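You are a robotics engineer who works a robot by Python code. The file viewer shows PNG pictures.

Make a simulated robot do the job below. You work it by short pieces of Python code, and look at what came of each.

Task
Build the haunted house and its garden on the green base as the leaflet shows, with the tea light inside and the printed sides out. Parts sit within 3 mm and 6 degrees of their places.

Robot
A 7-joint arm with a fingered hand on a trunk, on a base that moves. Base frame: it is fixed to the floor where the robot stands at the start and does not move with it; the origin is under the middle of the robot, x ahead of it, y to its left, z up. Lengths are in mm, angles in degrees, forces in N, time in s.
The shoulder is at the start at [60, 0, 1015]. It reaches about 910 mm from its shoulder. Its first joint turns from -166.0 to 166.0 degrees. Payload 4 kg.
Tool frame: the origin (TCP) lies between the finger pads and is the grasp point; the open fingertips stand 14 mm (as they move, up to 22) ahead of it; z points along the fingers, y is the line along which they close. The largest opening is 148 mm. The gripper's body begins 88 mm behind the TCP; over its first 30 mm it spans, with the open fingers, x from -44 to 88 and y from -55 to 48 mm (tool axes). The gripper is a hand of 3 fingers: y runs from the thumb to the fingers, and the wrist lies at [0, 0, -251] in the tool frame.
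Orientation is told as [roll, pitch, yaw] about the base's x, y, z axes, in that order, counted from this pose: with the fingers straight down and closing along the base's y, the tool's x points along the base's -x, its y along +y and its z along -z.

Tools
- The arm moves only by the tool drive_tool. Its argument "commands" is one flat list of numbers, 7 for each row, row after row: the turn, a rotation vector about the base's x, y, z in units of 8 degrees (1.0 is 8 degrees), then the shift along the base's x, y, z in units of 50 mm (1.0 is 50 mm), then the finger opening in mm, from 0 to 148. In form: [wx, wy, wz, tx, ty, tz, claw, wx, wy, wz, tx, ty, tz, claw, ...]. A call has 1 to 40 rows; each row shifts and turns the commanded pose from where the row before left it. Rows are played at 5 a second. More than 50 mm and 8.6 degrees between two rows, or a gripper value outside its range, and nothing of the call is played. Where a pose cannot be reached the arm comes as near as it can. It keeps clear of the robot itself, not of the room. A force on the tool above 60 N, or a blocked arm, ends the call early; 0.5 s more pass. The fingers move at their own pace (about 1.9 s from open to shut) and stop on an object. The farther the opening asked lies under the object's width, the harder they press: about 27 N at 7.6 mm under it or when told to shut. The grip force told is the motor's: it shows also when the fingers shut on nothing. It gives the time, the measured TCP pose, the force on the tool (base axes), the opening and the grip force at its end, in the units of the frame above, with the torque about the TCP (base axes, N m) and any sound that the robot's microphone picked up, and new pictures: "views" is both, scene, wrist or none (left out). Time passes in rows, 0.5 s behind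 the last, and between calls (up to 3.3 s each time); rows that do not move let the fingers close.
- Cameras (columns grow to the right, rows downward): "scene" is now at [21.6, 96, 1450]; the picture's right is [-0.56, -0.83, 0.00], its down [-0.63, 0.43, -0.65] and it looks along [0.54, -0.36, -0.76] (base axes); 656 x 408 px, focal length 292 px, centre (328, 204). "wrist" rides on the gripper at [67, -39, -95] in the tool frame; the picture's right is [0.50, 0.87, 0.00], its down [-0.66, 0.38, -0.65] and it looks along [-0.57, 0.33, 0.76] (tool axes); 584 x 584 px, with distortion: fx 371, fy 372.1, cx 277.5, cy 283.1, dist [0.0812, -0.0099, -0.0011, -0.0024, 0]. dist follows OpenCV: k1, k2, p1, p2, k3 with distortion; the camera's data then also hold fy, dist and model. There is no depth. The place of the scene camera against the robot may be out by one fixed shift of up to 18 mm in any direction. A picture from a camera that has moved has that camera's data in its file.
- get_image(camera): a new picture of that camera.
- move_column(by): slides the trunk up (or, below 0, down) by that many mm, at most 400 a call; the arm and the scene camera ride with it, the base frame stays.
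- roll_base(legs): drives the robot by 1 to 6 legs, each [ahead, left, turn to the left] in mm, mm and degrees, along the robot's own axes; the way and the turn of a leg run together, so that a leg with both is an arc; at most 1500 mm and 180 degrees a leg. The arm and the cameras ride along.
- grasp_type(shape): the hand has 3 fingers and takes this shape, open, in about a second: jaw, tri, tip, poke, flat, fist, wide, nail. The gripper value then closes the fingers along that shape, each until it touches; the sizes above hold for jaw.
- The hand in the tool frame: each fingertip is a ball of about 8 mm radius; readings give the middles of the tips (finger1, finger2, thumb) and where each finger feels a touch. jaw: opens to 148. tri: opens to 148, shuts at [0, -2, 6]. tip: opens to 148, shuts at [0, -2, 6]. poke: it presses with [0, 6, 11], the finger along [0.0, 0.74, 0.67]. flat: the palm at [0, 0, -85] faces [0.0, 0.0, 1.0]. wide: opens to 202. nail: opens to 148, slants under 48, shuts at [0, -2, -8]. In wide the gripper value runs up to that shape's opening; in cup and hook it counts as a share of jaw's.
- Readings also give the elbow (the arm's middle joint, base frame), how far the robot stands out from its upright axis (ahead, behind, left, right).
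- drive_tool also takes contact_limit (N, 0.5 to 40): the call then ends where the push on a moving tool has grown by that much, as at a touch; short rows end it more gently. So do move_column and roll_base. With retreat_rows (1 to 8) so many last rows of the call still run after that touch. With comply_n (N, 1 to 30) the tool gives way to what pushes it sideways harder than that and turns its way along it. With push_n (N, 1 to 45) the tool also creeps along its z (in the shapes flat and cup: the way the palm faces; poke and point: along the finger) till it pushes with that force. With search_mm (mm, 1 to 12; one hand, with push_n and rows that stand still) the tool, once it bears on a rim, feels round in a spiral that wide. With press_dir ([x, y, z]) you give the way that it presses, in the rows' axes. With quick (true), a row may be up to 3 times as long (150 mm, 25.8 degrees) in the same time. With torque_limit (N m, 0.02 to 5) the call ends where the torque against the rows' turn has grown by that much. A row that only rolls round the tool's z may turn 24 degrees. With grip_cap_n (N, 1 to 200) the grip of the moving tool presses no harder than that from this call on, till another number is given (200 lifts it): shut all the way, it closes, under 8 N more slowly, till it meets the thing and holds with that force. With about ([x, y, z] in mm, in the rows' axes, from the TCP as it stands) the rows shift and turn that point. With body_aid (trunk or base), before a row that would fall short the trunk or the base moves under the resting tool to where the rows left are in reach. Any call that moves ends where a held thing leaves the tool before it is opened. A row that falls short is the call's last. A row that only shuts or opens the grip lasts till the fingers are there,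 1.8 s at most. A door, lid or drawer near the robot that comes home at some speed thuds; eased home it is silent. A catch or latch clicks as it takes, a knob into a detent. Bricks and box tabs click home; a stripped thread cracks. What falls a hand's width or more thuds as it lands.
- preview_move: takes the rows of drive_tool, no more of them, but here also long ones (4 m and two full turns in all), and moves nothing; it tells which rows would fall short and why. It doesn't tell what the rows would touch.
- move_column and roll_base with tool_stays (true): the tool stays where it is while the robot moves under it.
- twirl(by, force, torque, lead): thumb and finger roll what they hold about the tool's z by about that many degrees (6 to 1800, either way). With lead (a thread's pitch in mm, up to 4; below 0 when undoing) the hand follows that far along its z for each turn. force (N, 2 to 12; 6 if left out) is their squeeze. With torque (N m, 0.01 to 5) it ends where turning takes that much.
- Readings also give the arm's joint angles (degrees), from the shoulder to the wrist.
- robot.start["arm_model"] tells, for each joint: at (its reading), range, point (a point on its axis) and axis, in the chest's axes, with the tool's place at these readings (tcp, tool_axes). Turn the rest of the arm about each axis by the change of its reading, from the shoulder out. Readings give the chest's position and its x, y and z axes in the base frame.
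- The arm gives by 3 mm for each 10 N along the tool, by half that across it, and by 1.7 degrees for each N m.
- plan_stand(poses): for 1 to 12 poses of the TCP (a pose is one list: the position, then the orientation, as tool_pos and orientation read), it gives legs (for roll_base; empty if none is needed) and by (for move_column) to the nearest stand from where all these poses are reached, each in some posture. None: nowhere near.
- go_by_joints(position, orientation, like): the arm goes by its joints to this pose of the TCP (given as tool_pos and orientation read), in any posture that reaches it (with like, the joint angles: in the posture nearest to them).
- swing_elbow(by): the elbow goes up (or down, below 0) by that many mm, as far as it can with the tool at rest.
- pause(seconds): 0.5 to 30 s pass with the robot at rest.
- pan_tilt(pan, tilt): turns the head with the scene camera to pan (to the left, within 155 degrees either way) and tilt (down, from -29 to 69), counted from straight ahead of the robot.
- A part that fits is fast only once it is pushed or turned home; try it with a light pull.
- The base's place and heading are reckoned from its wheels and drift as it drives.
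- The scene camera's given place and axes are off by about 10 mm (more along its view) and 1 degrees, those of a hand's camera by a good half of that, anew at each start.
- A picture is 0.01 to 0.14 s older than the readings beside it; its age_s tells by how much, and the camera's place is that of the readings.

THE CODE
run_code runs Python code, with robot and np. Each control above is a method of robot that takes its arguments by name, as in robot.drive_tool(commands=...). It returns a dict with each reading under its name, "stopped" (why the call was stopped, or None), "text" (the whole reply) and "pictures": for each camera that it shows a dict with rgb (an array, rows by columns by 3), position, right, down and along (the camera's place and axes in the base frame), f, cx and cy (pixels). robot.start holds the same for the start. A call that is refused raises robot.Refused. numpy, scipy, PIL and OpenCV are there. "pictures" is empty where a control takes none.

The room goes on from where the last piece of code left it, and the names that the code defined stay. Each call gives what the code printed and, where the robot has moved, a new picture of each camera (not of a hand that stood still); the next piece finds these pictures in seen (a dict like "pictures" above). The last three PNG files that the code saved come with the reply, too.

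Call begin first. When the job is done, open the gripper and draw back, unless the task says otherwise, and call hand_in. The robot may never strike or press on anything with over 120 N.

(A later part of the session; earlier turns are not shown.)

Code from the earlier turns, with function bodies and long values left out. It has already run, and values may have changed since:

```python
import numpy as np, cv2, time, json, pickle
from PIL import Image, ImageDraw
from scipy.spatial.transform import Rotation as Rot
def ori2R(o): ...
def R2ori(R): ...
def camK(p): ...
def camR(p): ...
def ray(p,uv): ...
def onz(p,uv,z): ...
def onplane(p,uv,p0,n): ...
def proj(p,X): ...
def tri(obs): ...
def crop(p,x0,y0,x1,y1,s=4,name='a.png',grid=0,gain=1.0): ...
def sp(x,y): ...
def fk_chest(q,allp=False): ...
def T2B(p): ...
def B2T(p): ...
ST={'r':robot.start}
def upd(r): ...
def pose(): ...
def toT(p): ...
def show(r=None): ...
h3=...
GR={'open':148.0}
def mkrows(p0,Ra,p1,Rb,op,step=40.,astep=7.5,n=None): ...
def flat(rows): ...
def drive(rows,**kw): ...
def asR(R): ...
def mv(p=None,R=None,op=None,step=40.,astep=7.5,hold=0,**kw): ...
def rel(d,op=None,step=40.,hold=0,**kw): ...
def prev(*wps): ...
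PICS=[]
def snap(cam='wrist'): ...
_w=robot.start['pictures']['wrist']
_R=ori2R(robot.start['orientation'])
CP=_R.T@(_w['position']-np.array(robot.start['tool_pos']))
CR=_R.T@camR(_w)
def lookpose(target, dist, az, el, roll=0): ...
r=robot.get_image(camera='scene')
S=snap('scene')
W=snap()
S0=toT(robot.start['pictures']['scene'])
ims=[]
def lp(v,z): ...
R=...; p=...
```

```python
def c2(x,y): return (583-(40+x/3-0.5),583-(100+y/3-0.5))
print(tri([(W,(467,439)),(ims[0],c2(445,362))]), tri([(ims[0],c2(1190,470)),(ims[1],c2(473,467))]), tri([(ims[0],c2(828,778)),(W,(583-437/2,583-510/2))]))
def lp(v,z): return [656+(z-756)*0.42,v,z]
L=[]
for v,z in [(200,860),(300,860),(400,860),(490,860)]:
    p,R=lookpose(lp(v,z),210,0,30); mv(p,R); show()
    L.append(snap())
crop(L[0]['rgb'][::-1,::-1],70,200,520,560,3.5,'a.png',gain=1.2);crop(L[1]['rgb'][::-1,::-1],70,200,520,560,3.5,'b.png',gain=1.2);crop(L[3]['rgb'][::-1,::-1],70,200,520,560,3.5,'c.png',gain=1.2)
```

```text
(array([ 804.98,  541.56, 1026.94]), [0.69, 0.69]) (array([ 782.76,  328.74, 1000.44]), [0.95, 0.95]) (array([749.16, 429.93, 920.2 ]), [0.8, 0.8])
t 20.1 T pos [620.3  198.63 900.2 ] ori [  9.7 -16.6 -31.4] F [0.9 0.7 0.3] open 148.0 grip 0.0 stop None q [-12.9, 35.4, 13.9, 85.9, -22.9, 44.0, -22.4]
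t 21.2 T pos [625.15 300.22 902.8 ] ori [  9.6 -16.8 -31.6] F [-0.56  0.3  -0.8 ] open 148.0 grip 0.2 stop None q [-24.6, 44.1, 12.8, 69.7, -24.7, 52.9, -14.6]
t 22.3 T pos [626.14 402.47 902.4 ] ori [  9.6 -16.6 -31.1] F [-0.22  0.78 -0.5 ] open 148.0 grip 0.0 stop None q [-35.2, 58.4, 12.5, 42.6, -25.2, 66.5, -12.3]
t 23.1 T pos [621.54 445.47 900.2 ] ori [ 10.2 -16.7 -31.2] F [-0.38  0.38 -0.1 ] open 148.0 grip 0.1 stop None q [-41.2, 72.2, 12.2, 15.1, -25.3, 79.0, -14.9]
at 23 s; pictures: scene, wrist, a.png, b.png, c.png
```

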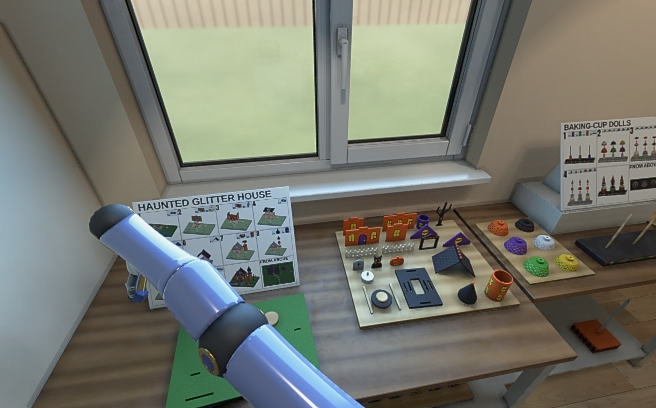

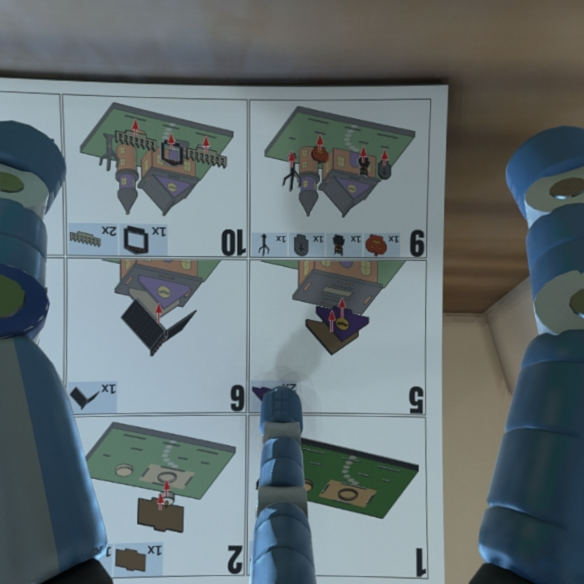

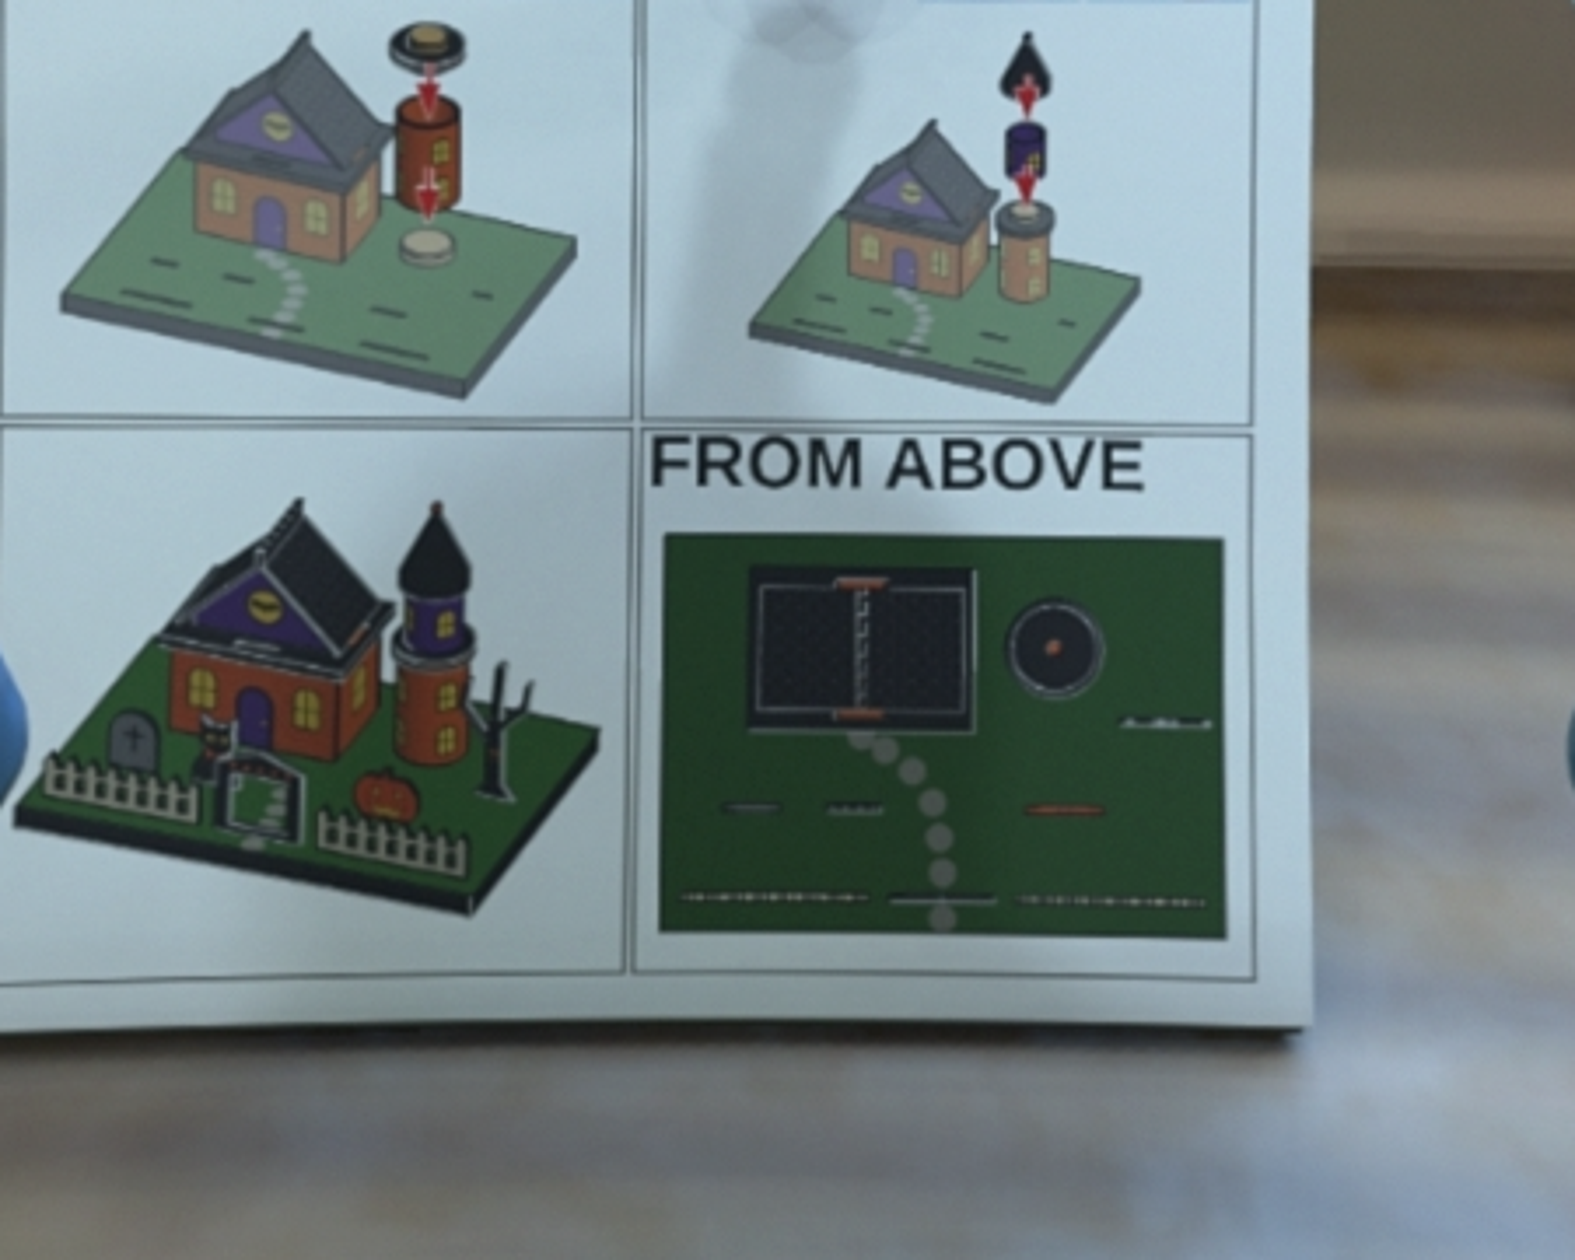

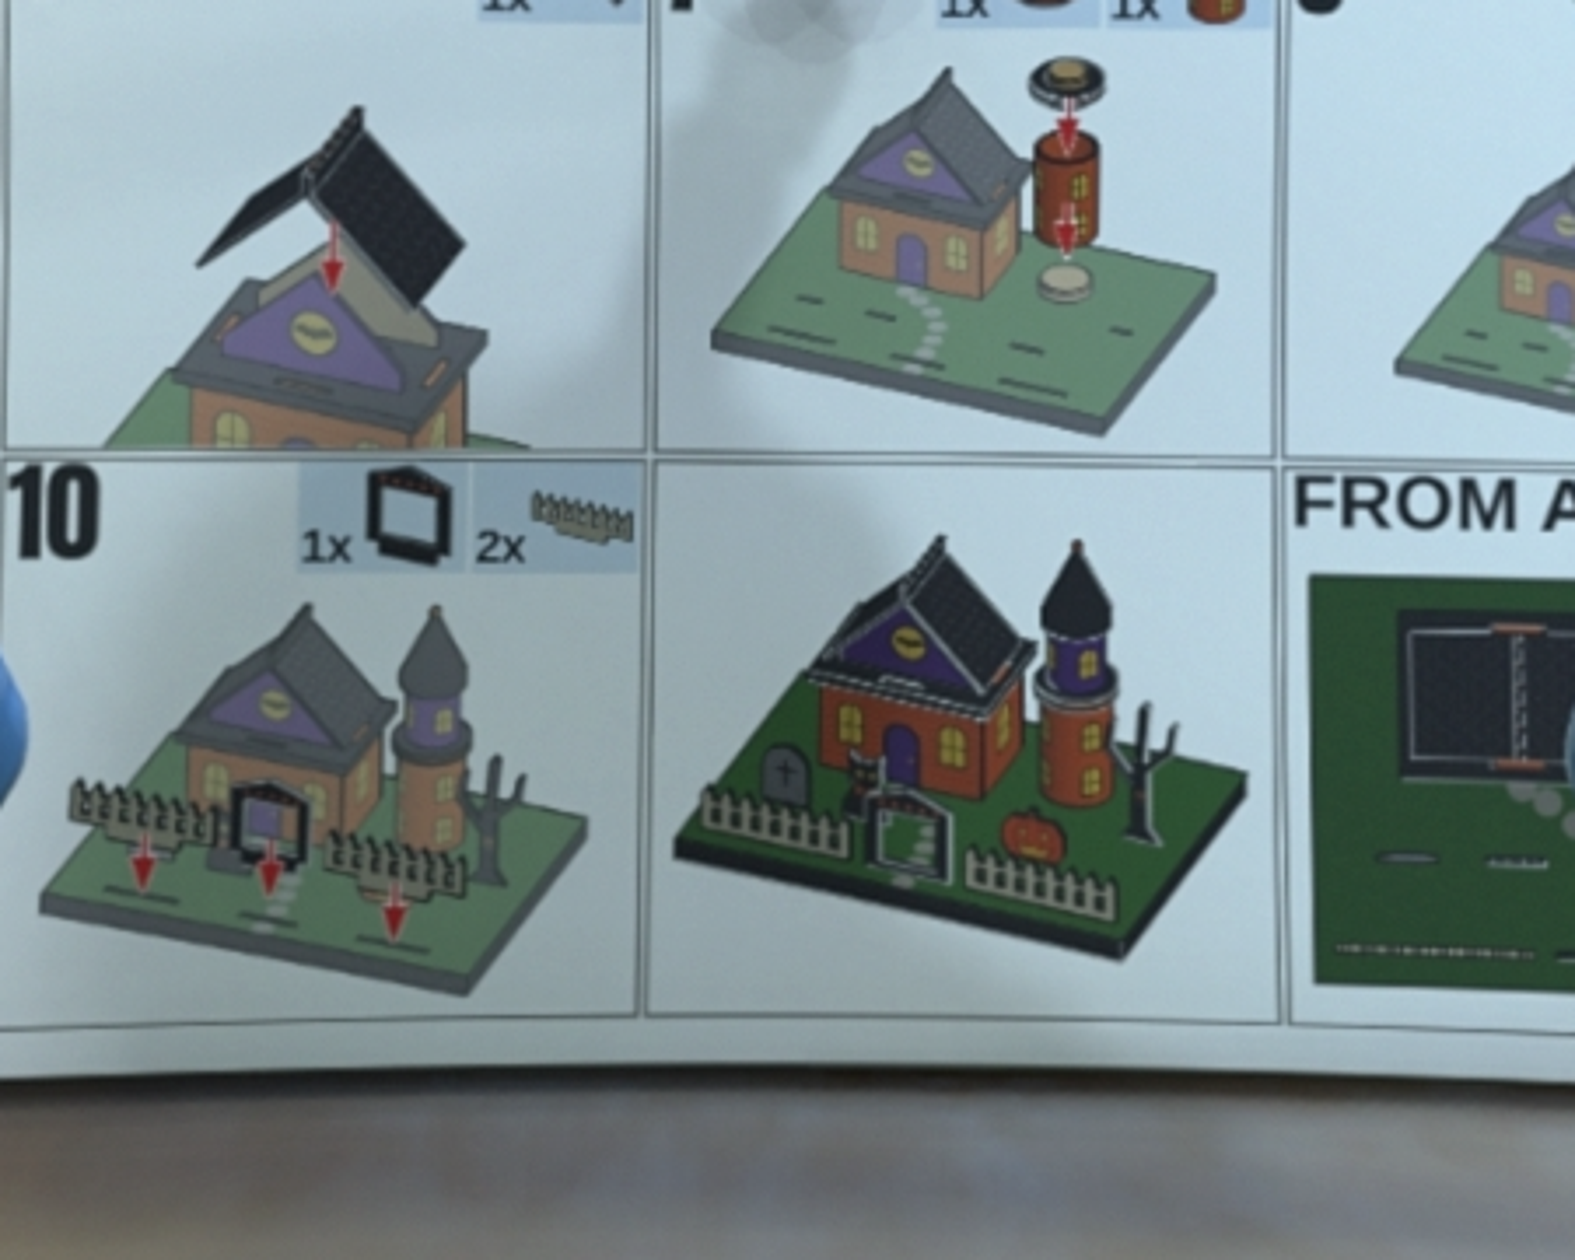

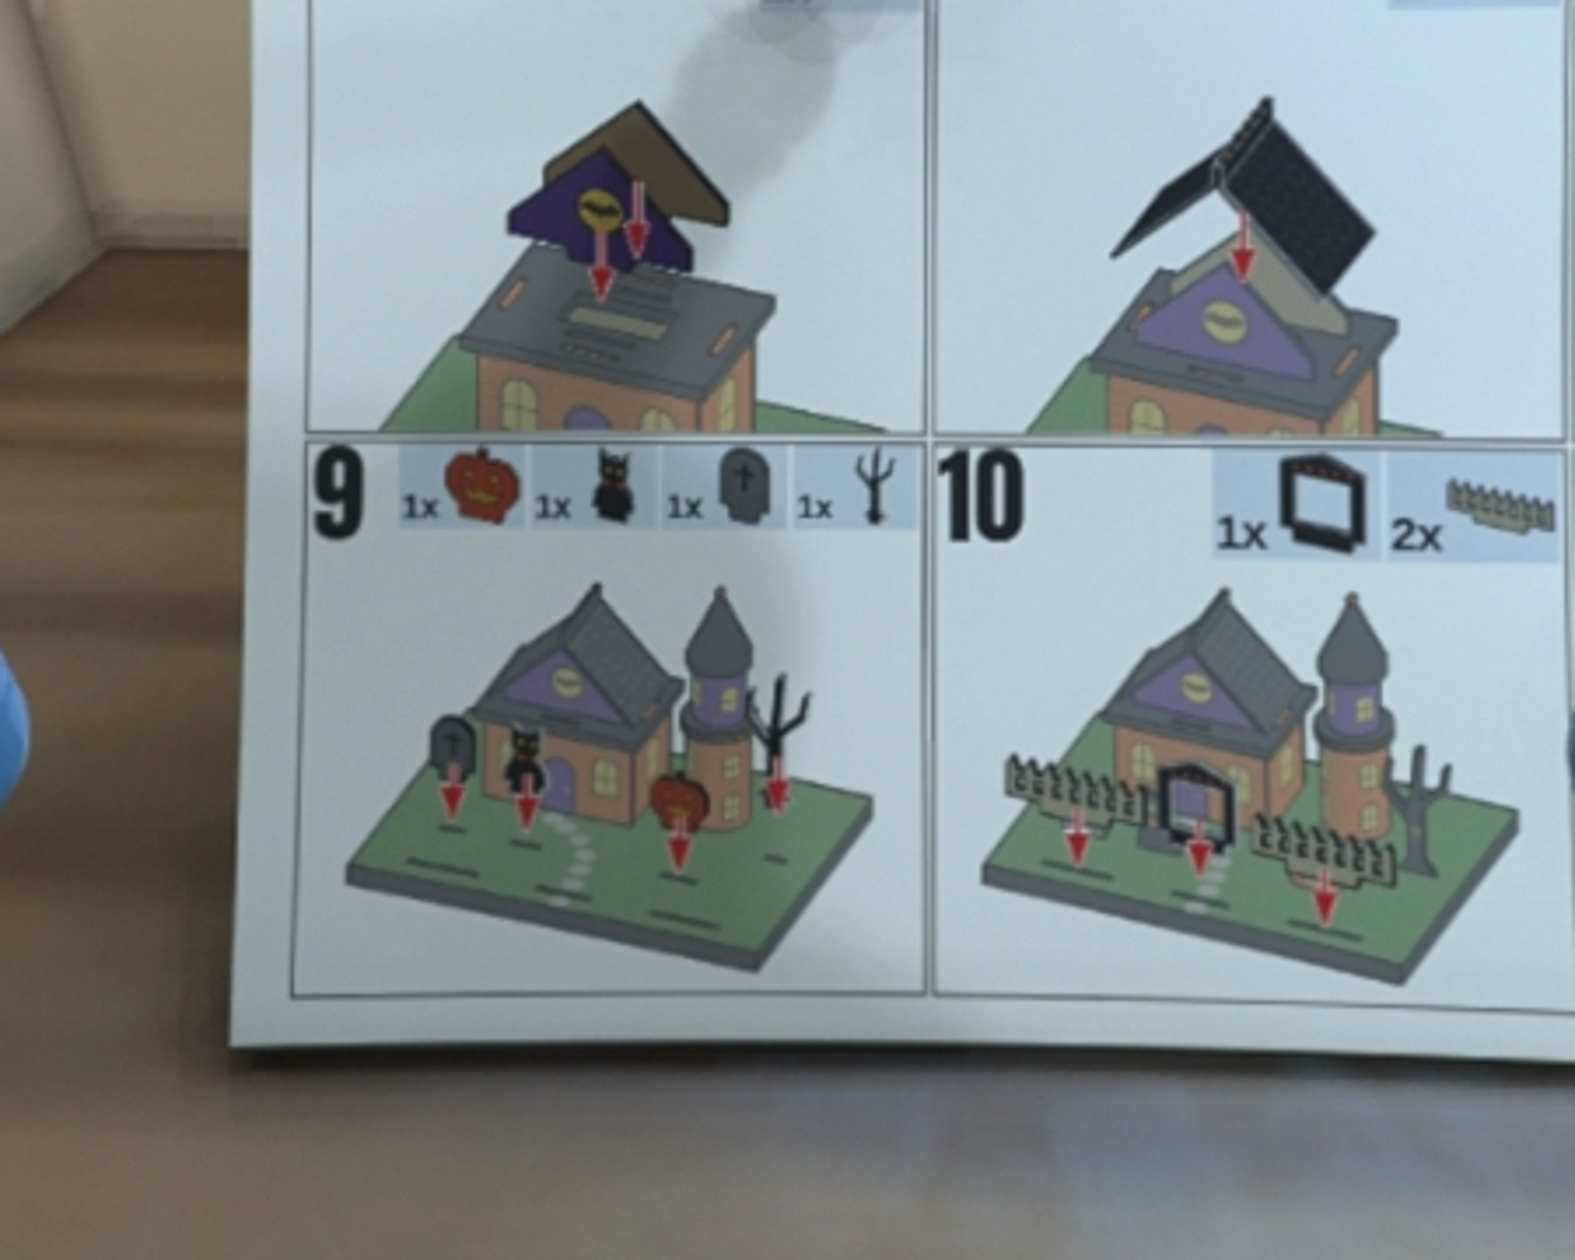

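```python
for p in PICS:
    if p['cam']=='wrist':
        print(p['id'],p['tR'].T@(p['position']-p['tp']), Rot.from_matrix(p['tR'].T@camR(p)@CR.T).as_rotvec(degrees=True))
mv([520,350,930],[0,0,-30]); show()
B=[]
for tgt,dist,az,el in [([490,280,768],300,0,75),([490,280,768],300,30,60),([490,280,768],300,-40,60)]:
    p,R=lookpose(tgt,dist,az,el); print(p,R2ori(R)); mv(p,R,hold=2); show(); B.append(snap())
crop(B[0]['rgb'],0,0,584,584,2,'a.png');crop(B[1]['rgb'],0,0,584,584,2,'b.png')
```

```text
1 [ 66.34 -39.2  -94.17] [-0.06 -0.1  -0.1 ]
2 [ 65.92 -38.5  -94.47] [-0.08 -0.14 -0.13]
3 [ 66.35 -38.11 -94.64] [ 0.13 -0.17  0.  ]
4 [ 65.03 -38.78 -95.21] [ 0.23 -0.1  -0.09]
5 [ 66.01 -37.77 -94.4 ] [ 0.05 -0.17 -0.27]
6 [ 66.59 -40.04 -94.11] [ 0.03 -0.24 -0.18]
7 [ 66.77 -38.68 -93.51] [ 0.01 -0.23 -0.06]
t 24.6 T pos [520.6  351.37 929.3 ] ori [  0.   -0.2 -29.8] F [ 0.23 -0.55 -0.2 ] open 148.0 grip 0.1 stop None q [-27.2, 44.6, 19.2, 62.5, -14.0, 74.9, -15.3]
[441.43 280.85 938.62] [-13.61  22.05 -32.58]
t 26.5 T pos [439.94 280.72 939.4 ] ori [-13.6  22.1 -32.8] F [-0.54 -0.01 -1.3 ] open 148.0 grip 0.0 stop None q [-16.1, 43.1, 24.1, 69.1, -0.9, 91.5, -22.5]
[410.7  235.2  920.24] [-5.5   9.23 -0.38]
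t 28.0 T pos [411.56 236.38 919.9 ] ori [-5.6  9.4 -0.2] F [-0.53  0.75  0.1 ] open 148.0 grip 0.1 stop None q [-11.6, 27.6, 28.8, 96.4, -12.1, 70.4, -46.1]
[420.78 339.2  920.24] [ -5.5    9.23 -70.38]
t 30.5 T pos [421.   339.69 922.  ] ori [ -5.4   9.1 -70.6] F [ 0.49 -0.12  0.1 ] open 148.0 grip 0.1 stop None q [-25.8, 31.0, 17.1, 87.7, 1.9, 64.2, 20.3]
at 31 s; pictures: scene, wrist, a.png, b.png
```

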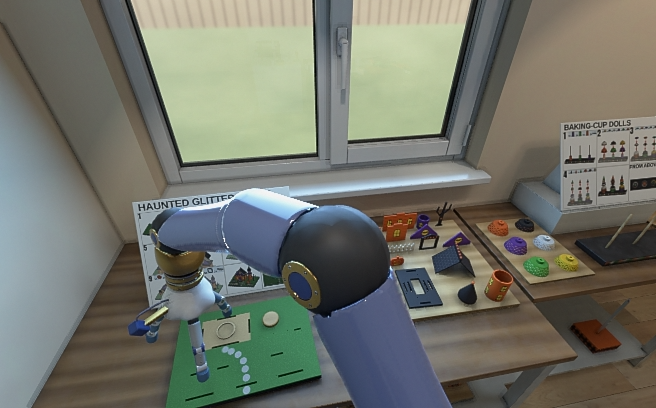

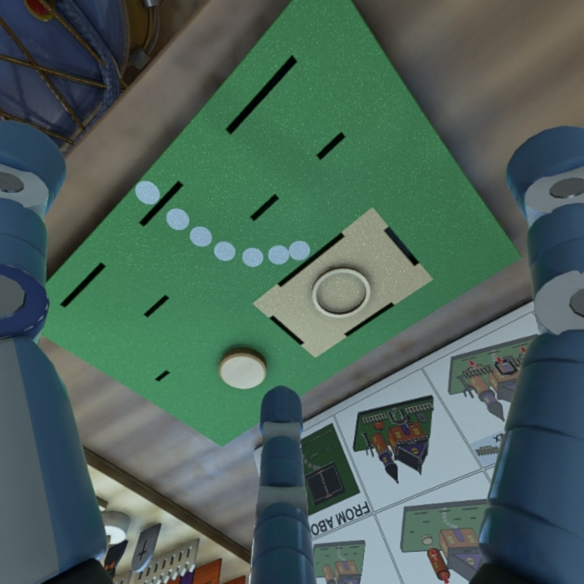

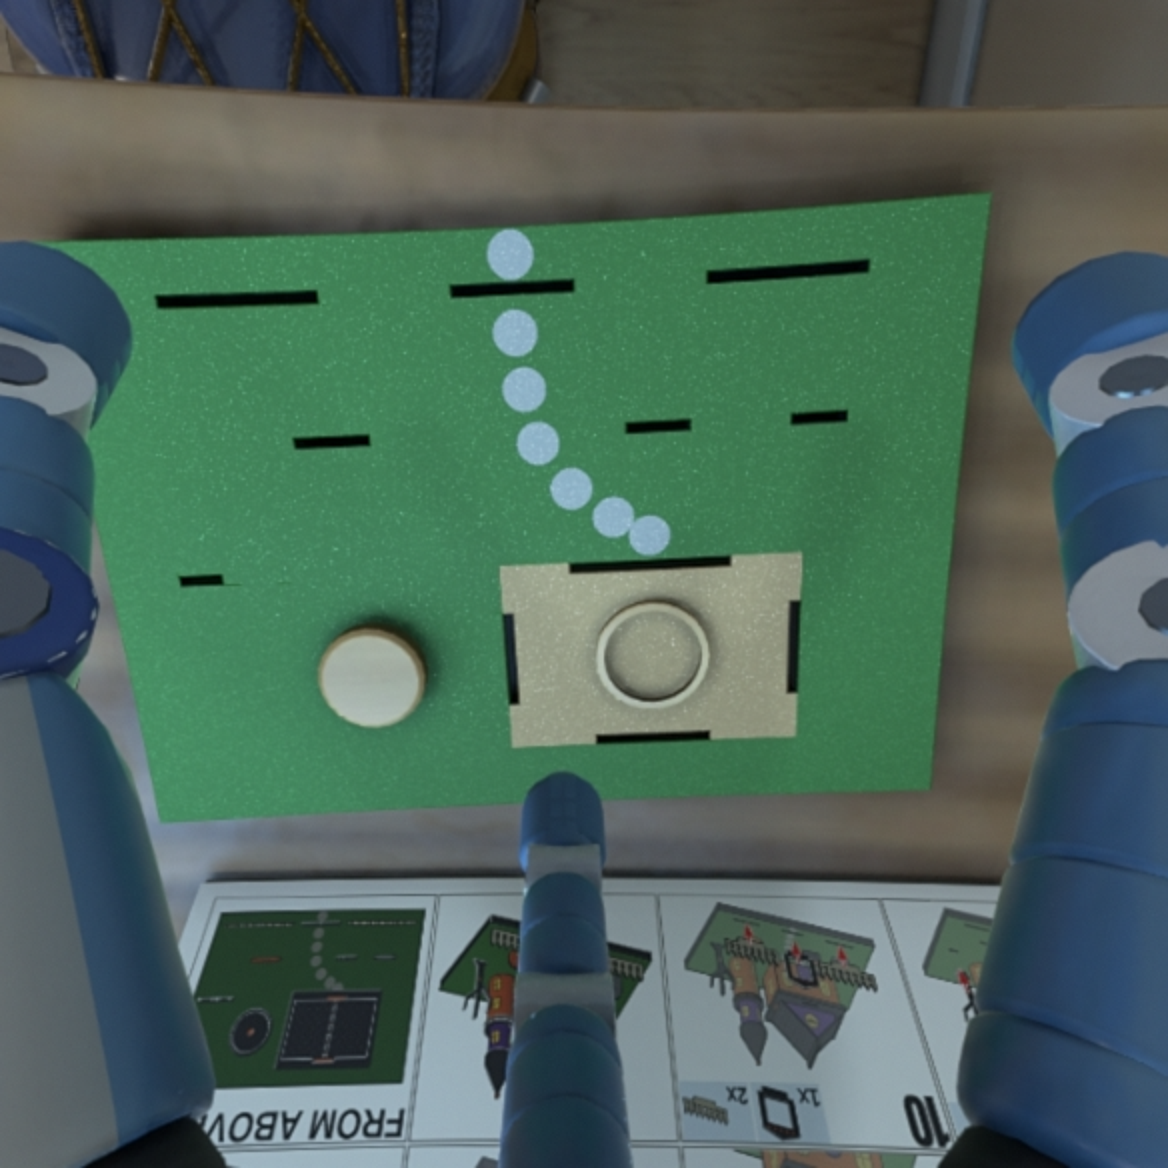

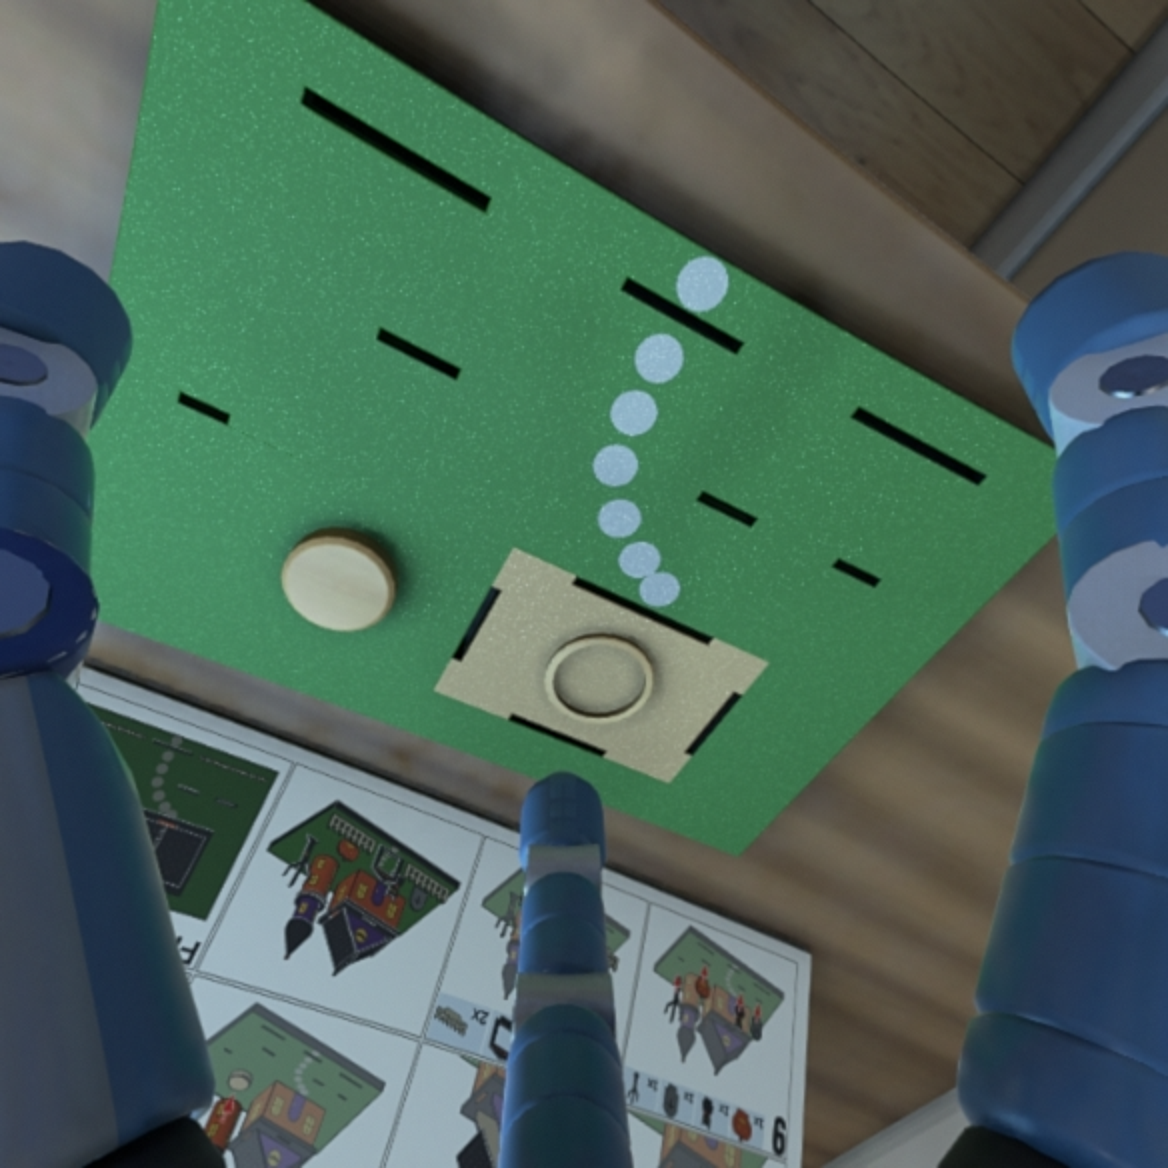

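```python
for tgt,dist,az,el,roll in [([490,280,768],260,-80,60,0),([490,280,768],280,-120,65,0),([490,280,768],280,-60,85,0),([500,300,768],230,0,50,0),([490,280,768],260,60,50,0),([490,280,768],280,100,60,0),([490,280,768],250,60,85,0),([470,200,768],220,20,70,0),([490,340,768],220,0,70,0),([490,280,768],380,0,60,0)]:
    p,R=lookpose(tgt,dist,az,el,roll); t=prev((p,R)); 
    if not t.startswith('every'): print('skip',az,el,t); continue
    mv(p,R,hold=2); show(); B.append(snap())
Image.fromarray(np.vstack([np.hstack([cv2.resize(b['rgb'],(390,390)) for b in (B+B)[i*4:i*4+4]]) for i in range(3)])).save('a.png')
```

```text
t 32.4 T pos [478.48 348.56 885.4 ] ori [  -5.4    9.1 -110.4] F [-0.39  0.16 -0.2 ] open 148.0 grip 0.0 stop None q [-30.3, 36.0, 7.3, 85.1, 6.5, 54.7, 52.6]
t 34.0 T pos [523.75 341.09 910.2 ] ori [  -8.5   13.8 -150.9] F [0.7 0.4 0. ] open 148.0 grip 0.0 stop None q [-34.7, 32.8, -2.7, 86.6, 12.4, 46.9, 85.1]
t 36.3 T pos [484.95 294.95 925.5 ] ori [-19.7  30.1 -95.4] F [ 1.19 -1.02 -0.5 ] open 148.0 grip 0.0 stop None q [-4.0, 38.2, 21.8, 84.3, 23.8, 66.8, 11.4]
t 38.9 T pos [428.69 300.93 846.9 ] ori [ -0.4   0.9 -30. ] F [-0.38  0.38 -0.6 ] open 148.0 grip 0.1 stop None q [-23.4, 33.5, 20.4, 98.6, -13.4, 51.1, -10.5]
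t 41.3 T pos [444.24 199.6  871.1 ] ori [-0.6  0.2 30.1] F [-0.93  0.15  0.3 ] open 148.0 grip 0.0 stop None q [1.3, 27.6, 36.3, 108.0, -21.3, 51.4, -74.5]
t 43.0 T pos [504.62 199.81 903.4 ] ori [-5.3  9.7 69.5] F [-0.1 -0.8  0. ] open 148.0 grip 0.0 stop None q [-2.1, 36.9, 39.7, 89.5, -34.4, 70.4, -108.3]
t 45.1 T pos [478.48 270.18 894.5 ] ori [-19.8  30.2  25. ] F [0.64 0.27 0.2 ] open 148.0 grip 0.1 stop None q [-29.2, 62.0, 25.5, 45.6, -30.9, 110.8, -73.1]
t 46.8 T pos [442.12 187.41 859.9 ] ori [-10.7  17.6 -11.6] F [0.24 0.21 0.6 ] open 148.0 grip 0.1 stop None q [-8.1, 39.5, 24.5, 89.9, -12.2, 74.3, -44.2]
t 48.3 T pos [450.15 342.89 855.1 ] ori [-10.8  18.  -31.6] F [-0.67  0.04 -0.6 ] open 148.0 grip 0.1 stop None q [-23.3, 52.3, 22.8, 65.7, -4.5, 80.6, -18.3]
t 49.8 T pos [363.7 282.6 990.5] ori [ -5.7   9.1 -30.7] F [0.08 0.58 0.1 ] open 148.0 grip 0.0 stop None q [-18.4, 19.0, 25.8, 94.6, -1.0, 76.1, -15.8]
at 50 s; pictures: scene, wrist, a.png
```

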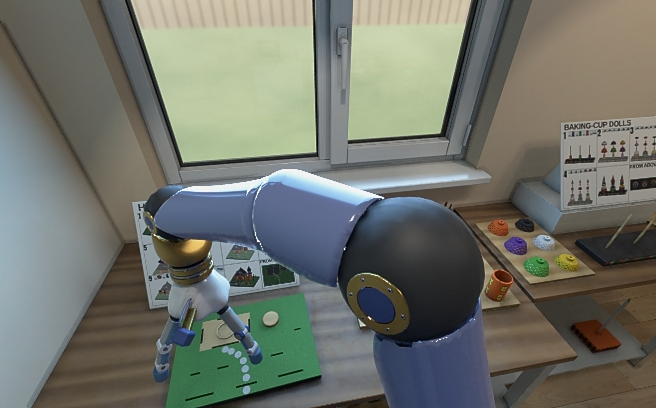

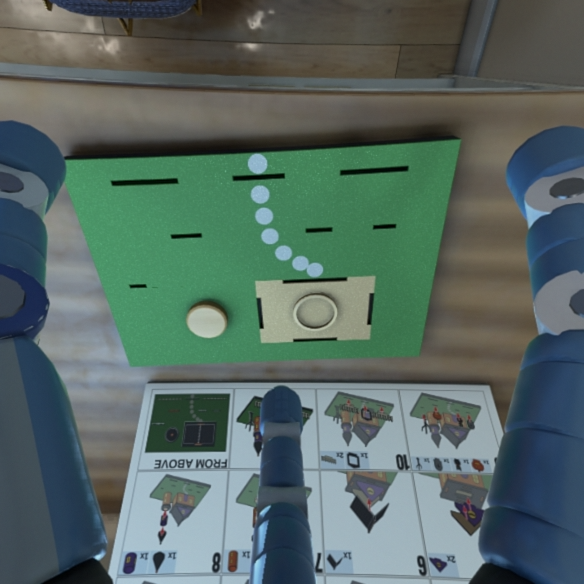

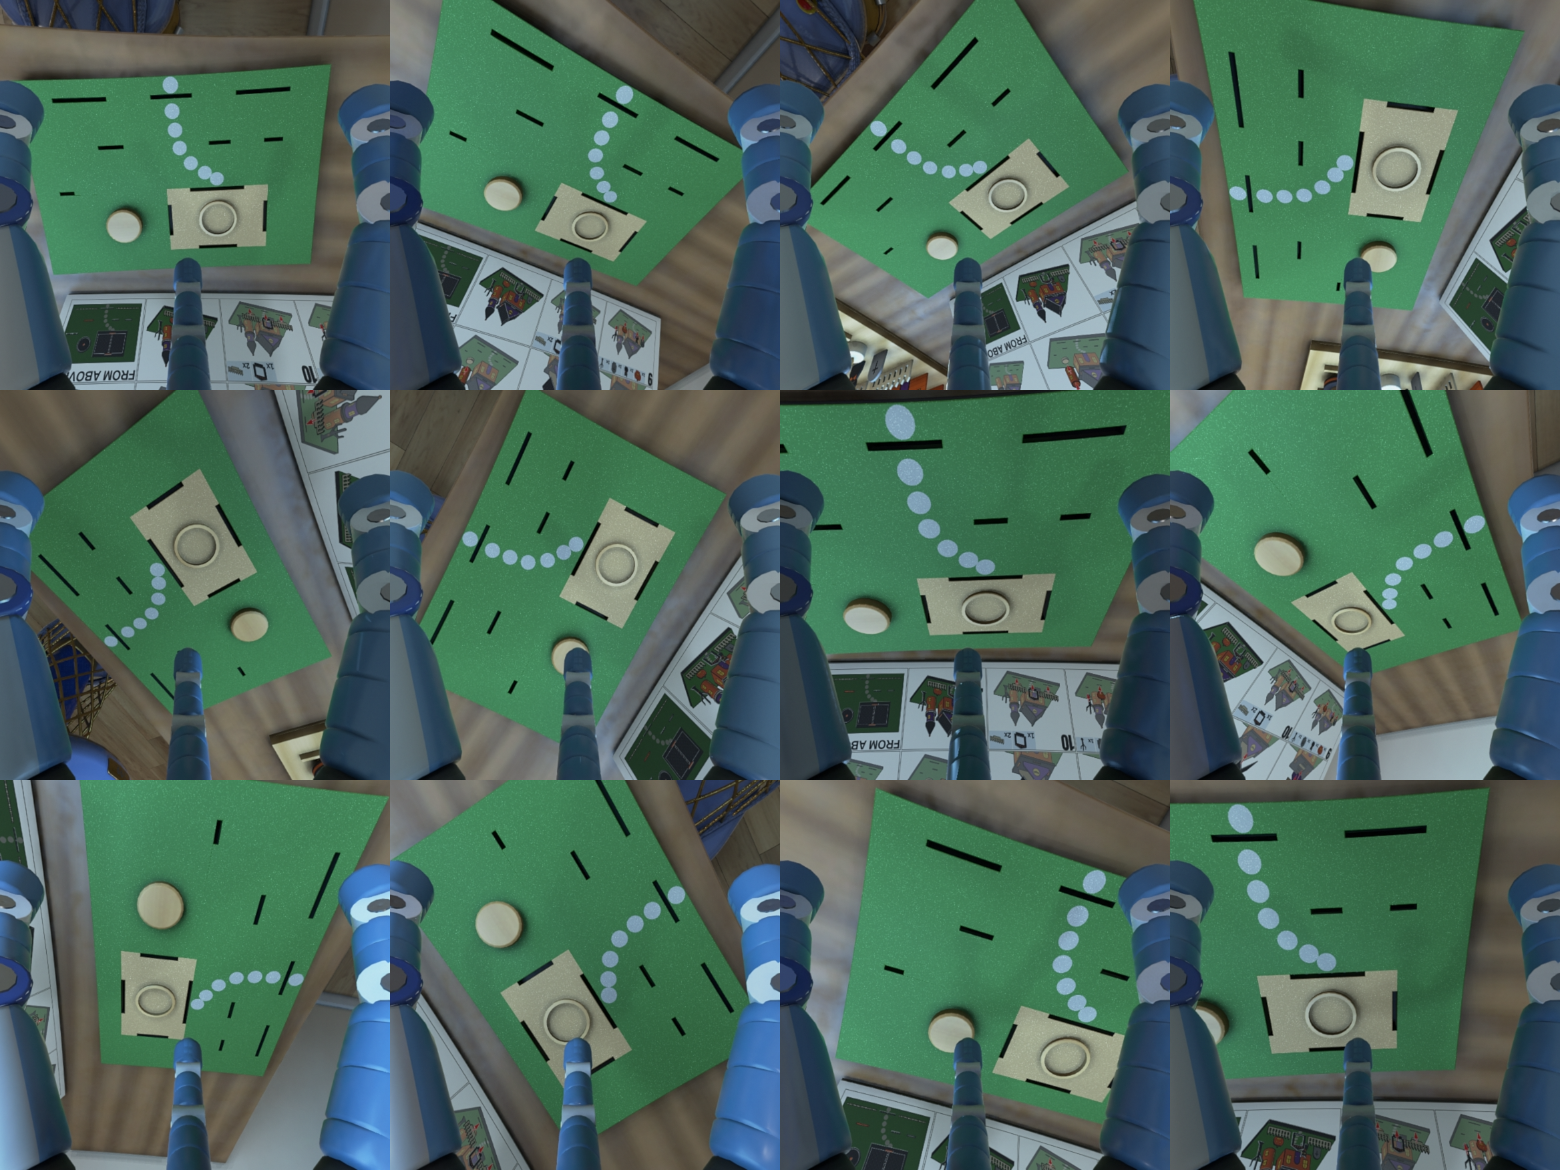

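```python
h4=r'''
def rect_plane(p,O,ex,ey,w,h,res):
    xs=(np.arange(int(w/res))+0.5)*res; ys=(np.arange(int(h/res))+0.5)*res
    X=np.array(O,float)+xs[None,:,None]*np.array(ex,float)+ys[:,None,None]*np.array(ey,float)
    uv=proj(p,X).astype(np.float32)
    bad=((X-p['position'])@p['along'])<10
    uv[bad]=-100
    return cv2.remap(p['rgb'],uv[...,0],uv[...,1],cv2.INTER_CUBIC)
def topview(p,u0,u1,v0,v1,z,res=0.3,grid=20,gain=1.0):
    # picture up = +u, picture right = -v
    a=rect_plane(p,[u1,v1,z],[0,-1,0],[-1,0,0],v1-v0,u1-u0,res)
    im=Image.fromarray(np.clip(a*float(gain),0,255).astype(np.uint8))
    if grid:
        d=ImageDraw.Draw(im)
        for v in range(int(np.ceil(v0/grid))*grid,int(v1),grid):
            X=(v1-v)/res; d.line([(X,0),(X,8)],fill=(255,255,0)); d.text((X+2,8),str(v),fill=(255,255,0))
        for u in range(int(np.ceil(u0/grid))*grid,int(u1),grid):
            Y=(u1-u)/res; d.line([(0,Y),(8,Y)],fill=(255,255,0)); d.text((10,Y-5),str(u),fill=(255,255,0))
    return im
'''
open('h4.py','w').write(h4); exec(h4)
topview(B[12],340,630,90,470,768).save('a.png')
a=np.mean([np.array(topview(b,340,630,90,470,768),float) for b in B[:6]],0); Image.fromarray(a.astype(np.uint8)).save('b.png')
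```

```text
at 50 s; pictures: a.png, b.png
```

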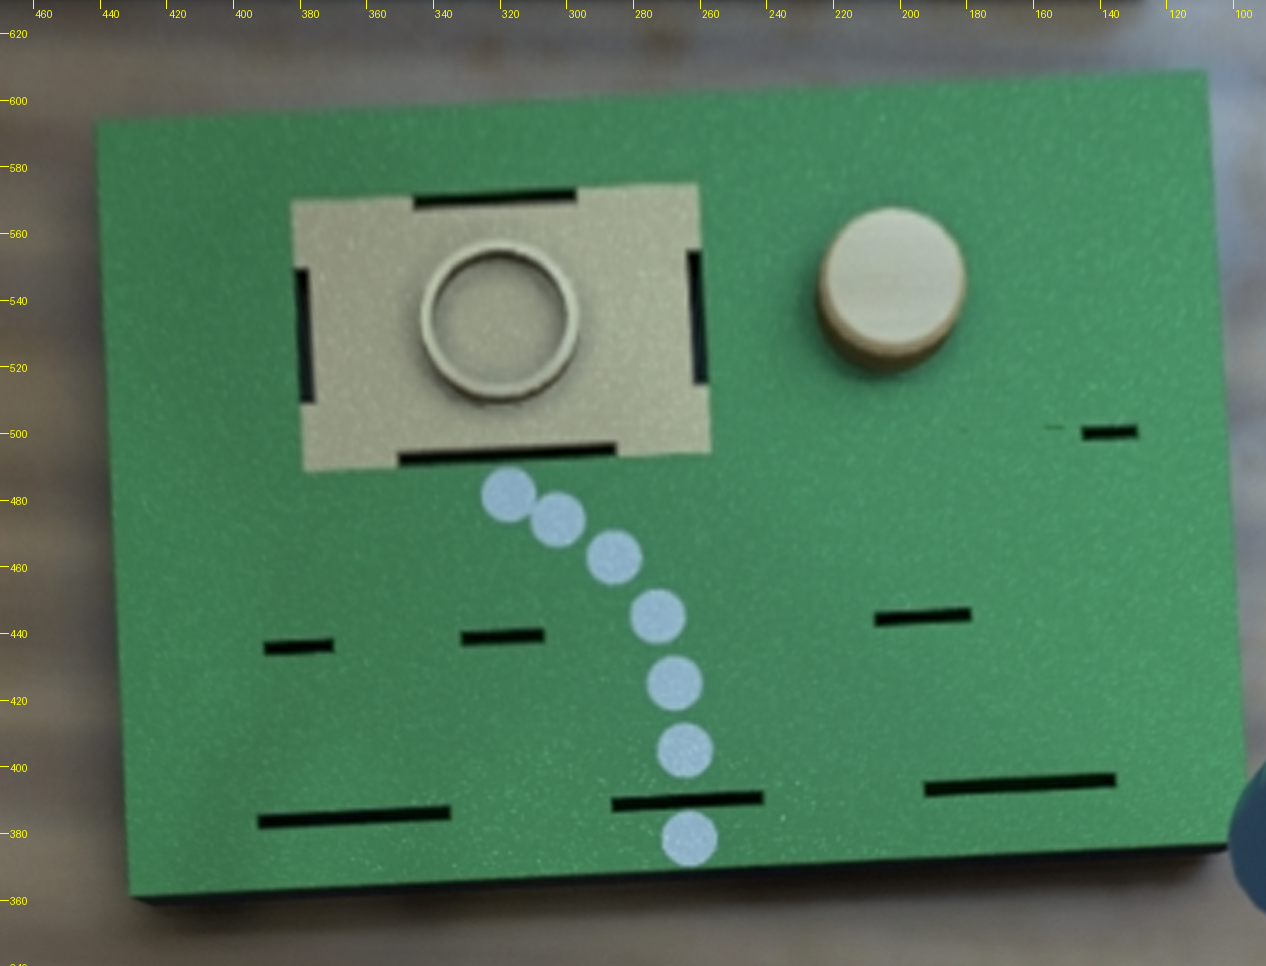

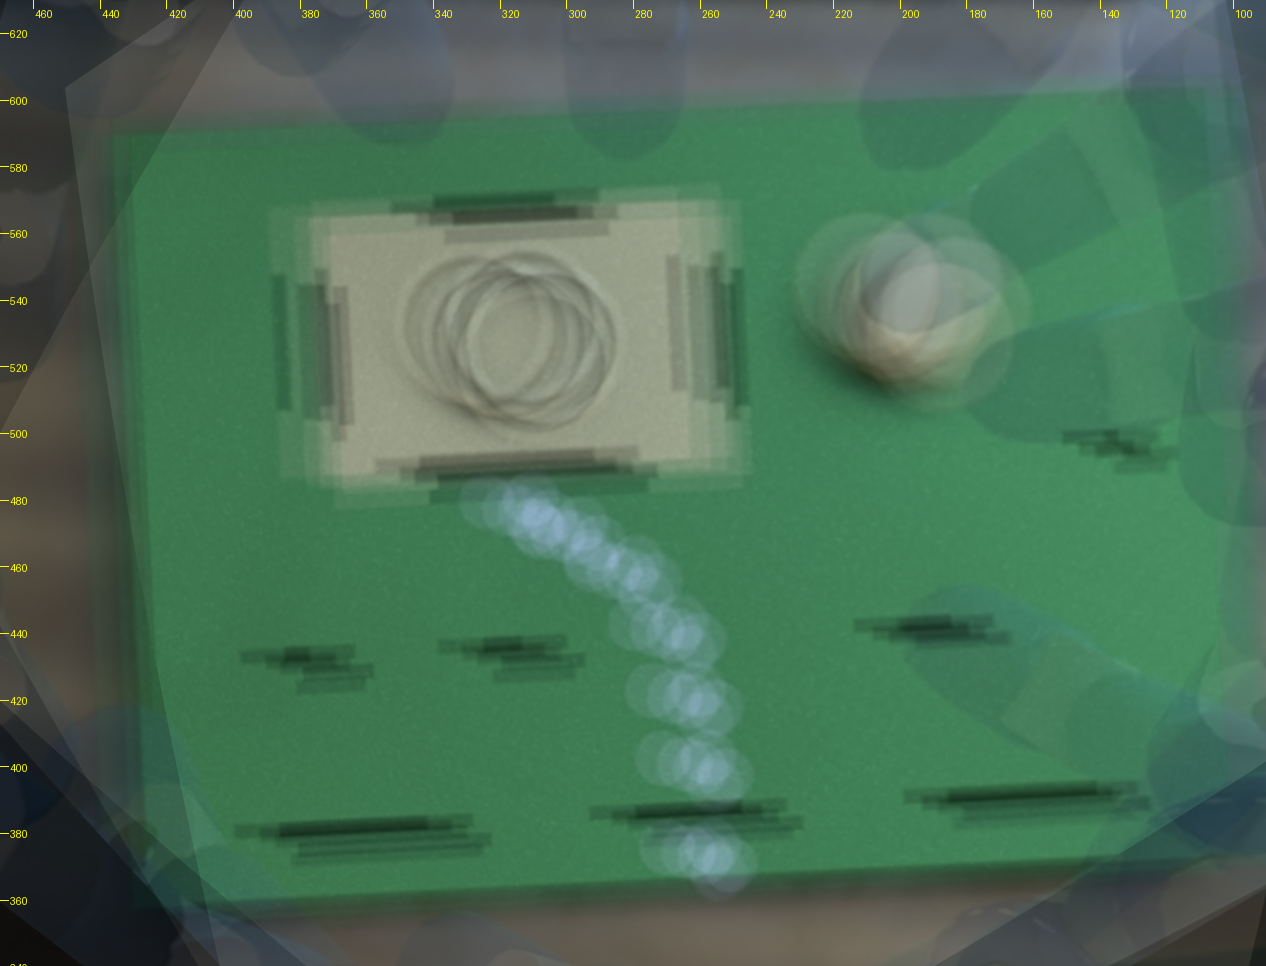

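```python
from scipy import ndimage as ndi
from scipy.optimize import least_squares
def tv(x,y): return np.array([630-y*0.3,470-x*0.3])
ref={'back':tv(495,199),'front':tv(507,454),'left':tv(304,336),'right':tv(698,317),'grave':tv(299,647),'cat':tv(503,637),'pump':tv(923,617),'tree':tv(1110,432),'fenL':tv(354,817),'gate':tv(688,801),'fenR':tv(1020,785),
 's1':tv(689,838),'s2':tv(685,750),'s3':tv(675,683),'s4':tv(658,616),'s5':tv(614,557)}
reflen={'back':49,'front':65,'left':41,'right':41,'grave':21,'cat':25,'pump':29,'tree':17,'fenL':58,'gate':45,'fenR':58}
def blobs(p,z=768):
    a=np.array(topview(p,340,630,90,470,z,0.3,0)).astype(float)
    g=a[...,1]; out=[]
    for kind,m in [('d',(g<62)),('s',(a[...,2]>a[...,1]+5)&(a[...,0]>105)&(g>140))]:
        m=ndi.binary_opening(m,iterations=2); lab,n=ndi.label(m)
        for i,s in enumerate(ndi.find_objects(lab)):
            ys,xs=np.nonzero(lab[s]==i+1); ys=ys+s[0].start; xs=xs+s[1].start
            A=len(xs)*0.09; Lx=(np.ptp(xs)+1)*0.3; Ly=(np.ptp(ys)+1)*0.3
            if kind=='d' and 40<A<400 and min(Lx,Ly)<9: out.append((kind,tv(xs.mean()+.5,ys.mean()+.5),max(Lx,Ly)))
            if kind=='s' and 170<A<260 and abs(Lx-Ly)<2: out.append((kind,tv(xs.mean()+.5,ys.mean()+.5),Lx))
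    return out
obs=[]
for i,p in enumerate(B):
    bl=blobs(p); D=[]
    for k,c in ref.items():
        for kind,cc,Ln in bl:
            if kind=='d' and k in reflen and abs(Ln-reflen[k])<4 and np.linalg.norm(cc-c)<28: D.append(cc-c)
    off=np.median(D,0); n=0
    for k,c in ref.items():
        for kind,cc,Ln in bl:
            if np.linalg.norm(cc-c-off)<7 and ((kind=='d' and k in reflen and abs(Ln-reflen[k])<3.5) or (kind=='s' and k[0]=='s')):
                obs.append((i,k,proj(p,[cc[0],cc[1],768]))); n+=1
    print(i,off,n)
keys=list(ref)
def corr(p,he,dn=np.zeros(6)):
    # he: correction in camera frame ; dn: per picture noise
    q=dict(p); C=camR(p)
    pos=p['position']+C@he[:3]+dn[:3]; C2=Rot.from_rotvec(np.radians(dn[3:])).as_matrix()@C@Rot.from_rotvec(np.radians(he[3:])).as_matrix()
    q['position']=pos; q['right'],q['down'],q['along']=C2.T; return q
def res(x):
    he=x[:6]; z=x[6]; P=x[7:7+2*len(keys)].reshape(-1,2); N=x[7+2*len(keys):].reshape(-1,6)
    cams=[corr(p,he,N[i]) for i,p in enumerate(B)]; r=[]
    for i in range(len(B)):
        o=[(keys.index(k),uv) for j,k,uv in obs if j==i]
        X=np.c_[P[[a for a,b in o]],np.full(len(o),z)]
        r.append(((proj(cams[i],X)-np.array([b for a,b in o]))/0.2).ravel())
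    r.append((N/np.array([.5,.5,.5,.1,.1,.1])).ravel())
    return np.concatenate(r)
x0=np.r_[np.zeros(6),770,np.array([ref[k] for k in keys]).ravel(),np.zeros(6*len(B))]
s=least_squares(res,x0,loss='soft_l1'); x=s.x
print(x[:7]); print(x[7+2*len(keys):].reshape(-1,6)); print(np.std(s.fun[:2*len(obs)])*0.2)
cov=np.linalg.inv(s.jac.T@s.jac); print(np.sqrt(np.diag(cov))[:9])
for k,pp in zip(keys,x[7:7+2*len(keys)].reshape(-1,2)): print(k,pp)
```

```text
0 [-4.34  0.04] 16
1 [-2.17  6.6 ] 16
2 [-1.68 -6.61] 16
3 [ -6.95 -11.97] 16
4 [-10.73  -9.52] 15
5 [-5.49 -4.79] 16
6 [3.21 0.34] 13
7 [-5.46 11.06] 14
8 [-15.14   8.67] 16
9 [-10.26   3.76] 14
10 [-3.24  4.9 ] 13
11 [-2.05  0.07] 12
12 [-0.06  0.13] 15
[ -2.18  -6.08  -7.64  -0.57  -0.04  -0.49 778.78]
[[ 0.15  0.18  1.37  0.06 -0.06  0.04]
 [-0.6  -0.8   0.33 -0.07  0.01 -0.09]
 [ 0.5  -0.07 -0.63  0.   -0.03  0.04]
 [ 0.63  0.57  0.29  0.02 -0.01  0.05]
 [-0.76 -0.4  -0.11 -0.1   0.11 -0.01]
 [-0.02  0.21 -0.39  0.04  0.06  0.05]
 [-0.06  0.47  0.49  0.01  0.03  0.02]
 [-0.06  0.89  0.03  0.04  0.02 -0.01]
 [ 0.09  0.03 -0.87 -0.02 -0.04  0.01]
 [ 0.35 -0.12 -1.   -0.03 -0.03 -0.07]
 [ 0.33 -0.53  0.61  0.03 -0.14 -0.02]
 [-0.26 -0.72 -0.07 -0.01  0.09 -0.01]
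 [-0.52  0.15 -0.02  0.05  0.02  0.01]]
0.11795803577770295
[0.51 0.49 1.42 0.04 0.09 0.16 1.04 0.4  0.38]
back [559.78 319.83]
front [483.62 315.5 ]
left [518.28 375.57]
right [524.89 259.47]
grave [426.02 376.24]
cat [429.45 316.24]
pump [436.54 192.47]
tree [491.8  137.54]
fenL [375.87 359.4 ]
gate [381.5  261.42]
fenR [387.21 163.71]
s1 [370.49 260.84]
s2 [396.46 262.31]
s3 [416.33 265.46]
s4 [436.08 270.61]
s5 [453.37 283.62]
at 50 s; pictures: none, as the robot has not moved
```

```python
HE=x[:6].copy(); BAx=x.copy()
CPn=np.array([67,-39,-95.]); 
_C=[p['tR'].T@camR(p) for p in PICS if p['cam']=='wrist']; CRn=Rot.from_matrix(_C).mean().as_matrix()
_P=np.array([p['tR'].T@(p['position']-p['tp']) for p in PICS if p['cam']=='wrist']); print(_P.mean(0),_P.std(0),CRn, Rot.from_matrix([CRn.T@c for c in _C]).as_rotvec(degrees=True).std(0))
CPn=_P.mean(0)
def setHE(he):
    global CP,CR,HE
    HE=np.array(he); CP=CPn+CRn@HE[:3]; CR=CRn@Rot.from_rotvec(np.radians(HE[3:])).as_matrix()
setHE(HE); print(CP)
def setcam(p,pos,C):
    q=dict(p); q['position']=np.array(pos); q['right'],q['down'],q['along']=np.array(C).T; return q
def cal(p):
    # average of the picture's own pose and the tool reading, with the calibrated mount
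    raw=p.get('raw',p)
    Ra=camR(raw)@CRn.T; pa=raw['position']-Ra@CPn
    R=Rot.from_matrix([Ra,raw['tR']]).mean().as_matrix(); t=(pa+raw['tp'])/2
    q=setcam(raw,t+R@CP,R@CR); q['raw']=raw; q['tp']=t; q['tR']=R; return q
def wsnap(): return cal(snap())
TR=[]
mv([420,50,1020],[0,0,-30])
for tgt,dist,az,el in [([600,-130,780],330,0,65),([700,-150,800],300,0,45),([620,-380,780],330,-20,60)]:
    p,R=lookpose(tgt,dist,az,el); t=prev((p,R)); print(p,t[:60]); 
    if t.startswith('every'): mv(p,R,hold=2); show(); TR.append(wsnap())
for i,n in enumerate('abc'): crop(TR[i]['rgb'][::-1,::-1],0,0,584,584,2.5,n+'.png')
```

```text
[ 66.71 -38.99 -94.76] [0.88 0.97 0.81] [[ 0.5  -0.66 -0.57]
 [ 0.87  0.38  0.33]
 [ 0.   -0.65  0.76]] [0.09 0.09 0.06]
[ 73.93 -45.67 -96.57]
[ 516.63 -127.37  961.94] every row is in reach
fingertips at the last pose, as now be
t 53.3 T pos [ 514.32 -124.59  958.9 ] ori [ -8.   14.3 -31.6] F [ 0.73  0.85 -0.9 ] open 148.0 grip 0.1 stop None q [17.2, 35.0, 5.4, 74.1, -6.0, 87.2, -70.4]
[ 580.64 -147.37  921.24] every row is in reach
fingertips at the last pose, as now be
t 54.5 T pos [ 580.22 -149.29  922.7 ] ori [  1.7  -2.9 -30.3] F [ 0.46  0.19 -0.3 ] open 148.0 grip 0.0 stop None q [21.0, 34.1, 6.7, 80.6, -3.2, 62.3, -73.7]
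[ 527.95 -343.7   953.98] every row is in reach
fingertips at the last pose, as now be
t 56.5 T pos [ 531.19 -341.08  956.1 ] ori [ -5.2  10.2 -50.7] F [-0.57 -0.46  1.  ] open 148.0 grip 0.1 stop None q [35.1, 59.9, -0.2, 27.9, -2.2, 103.4, -75.1]
at 57 s; pictures: scene, wrist, a.png, b.png, c.png
```

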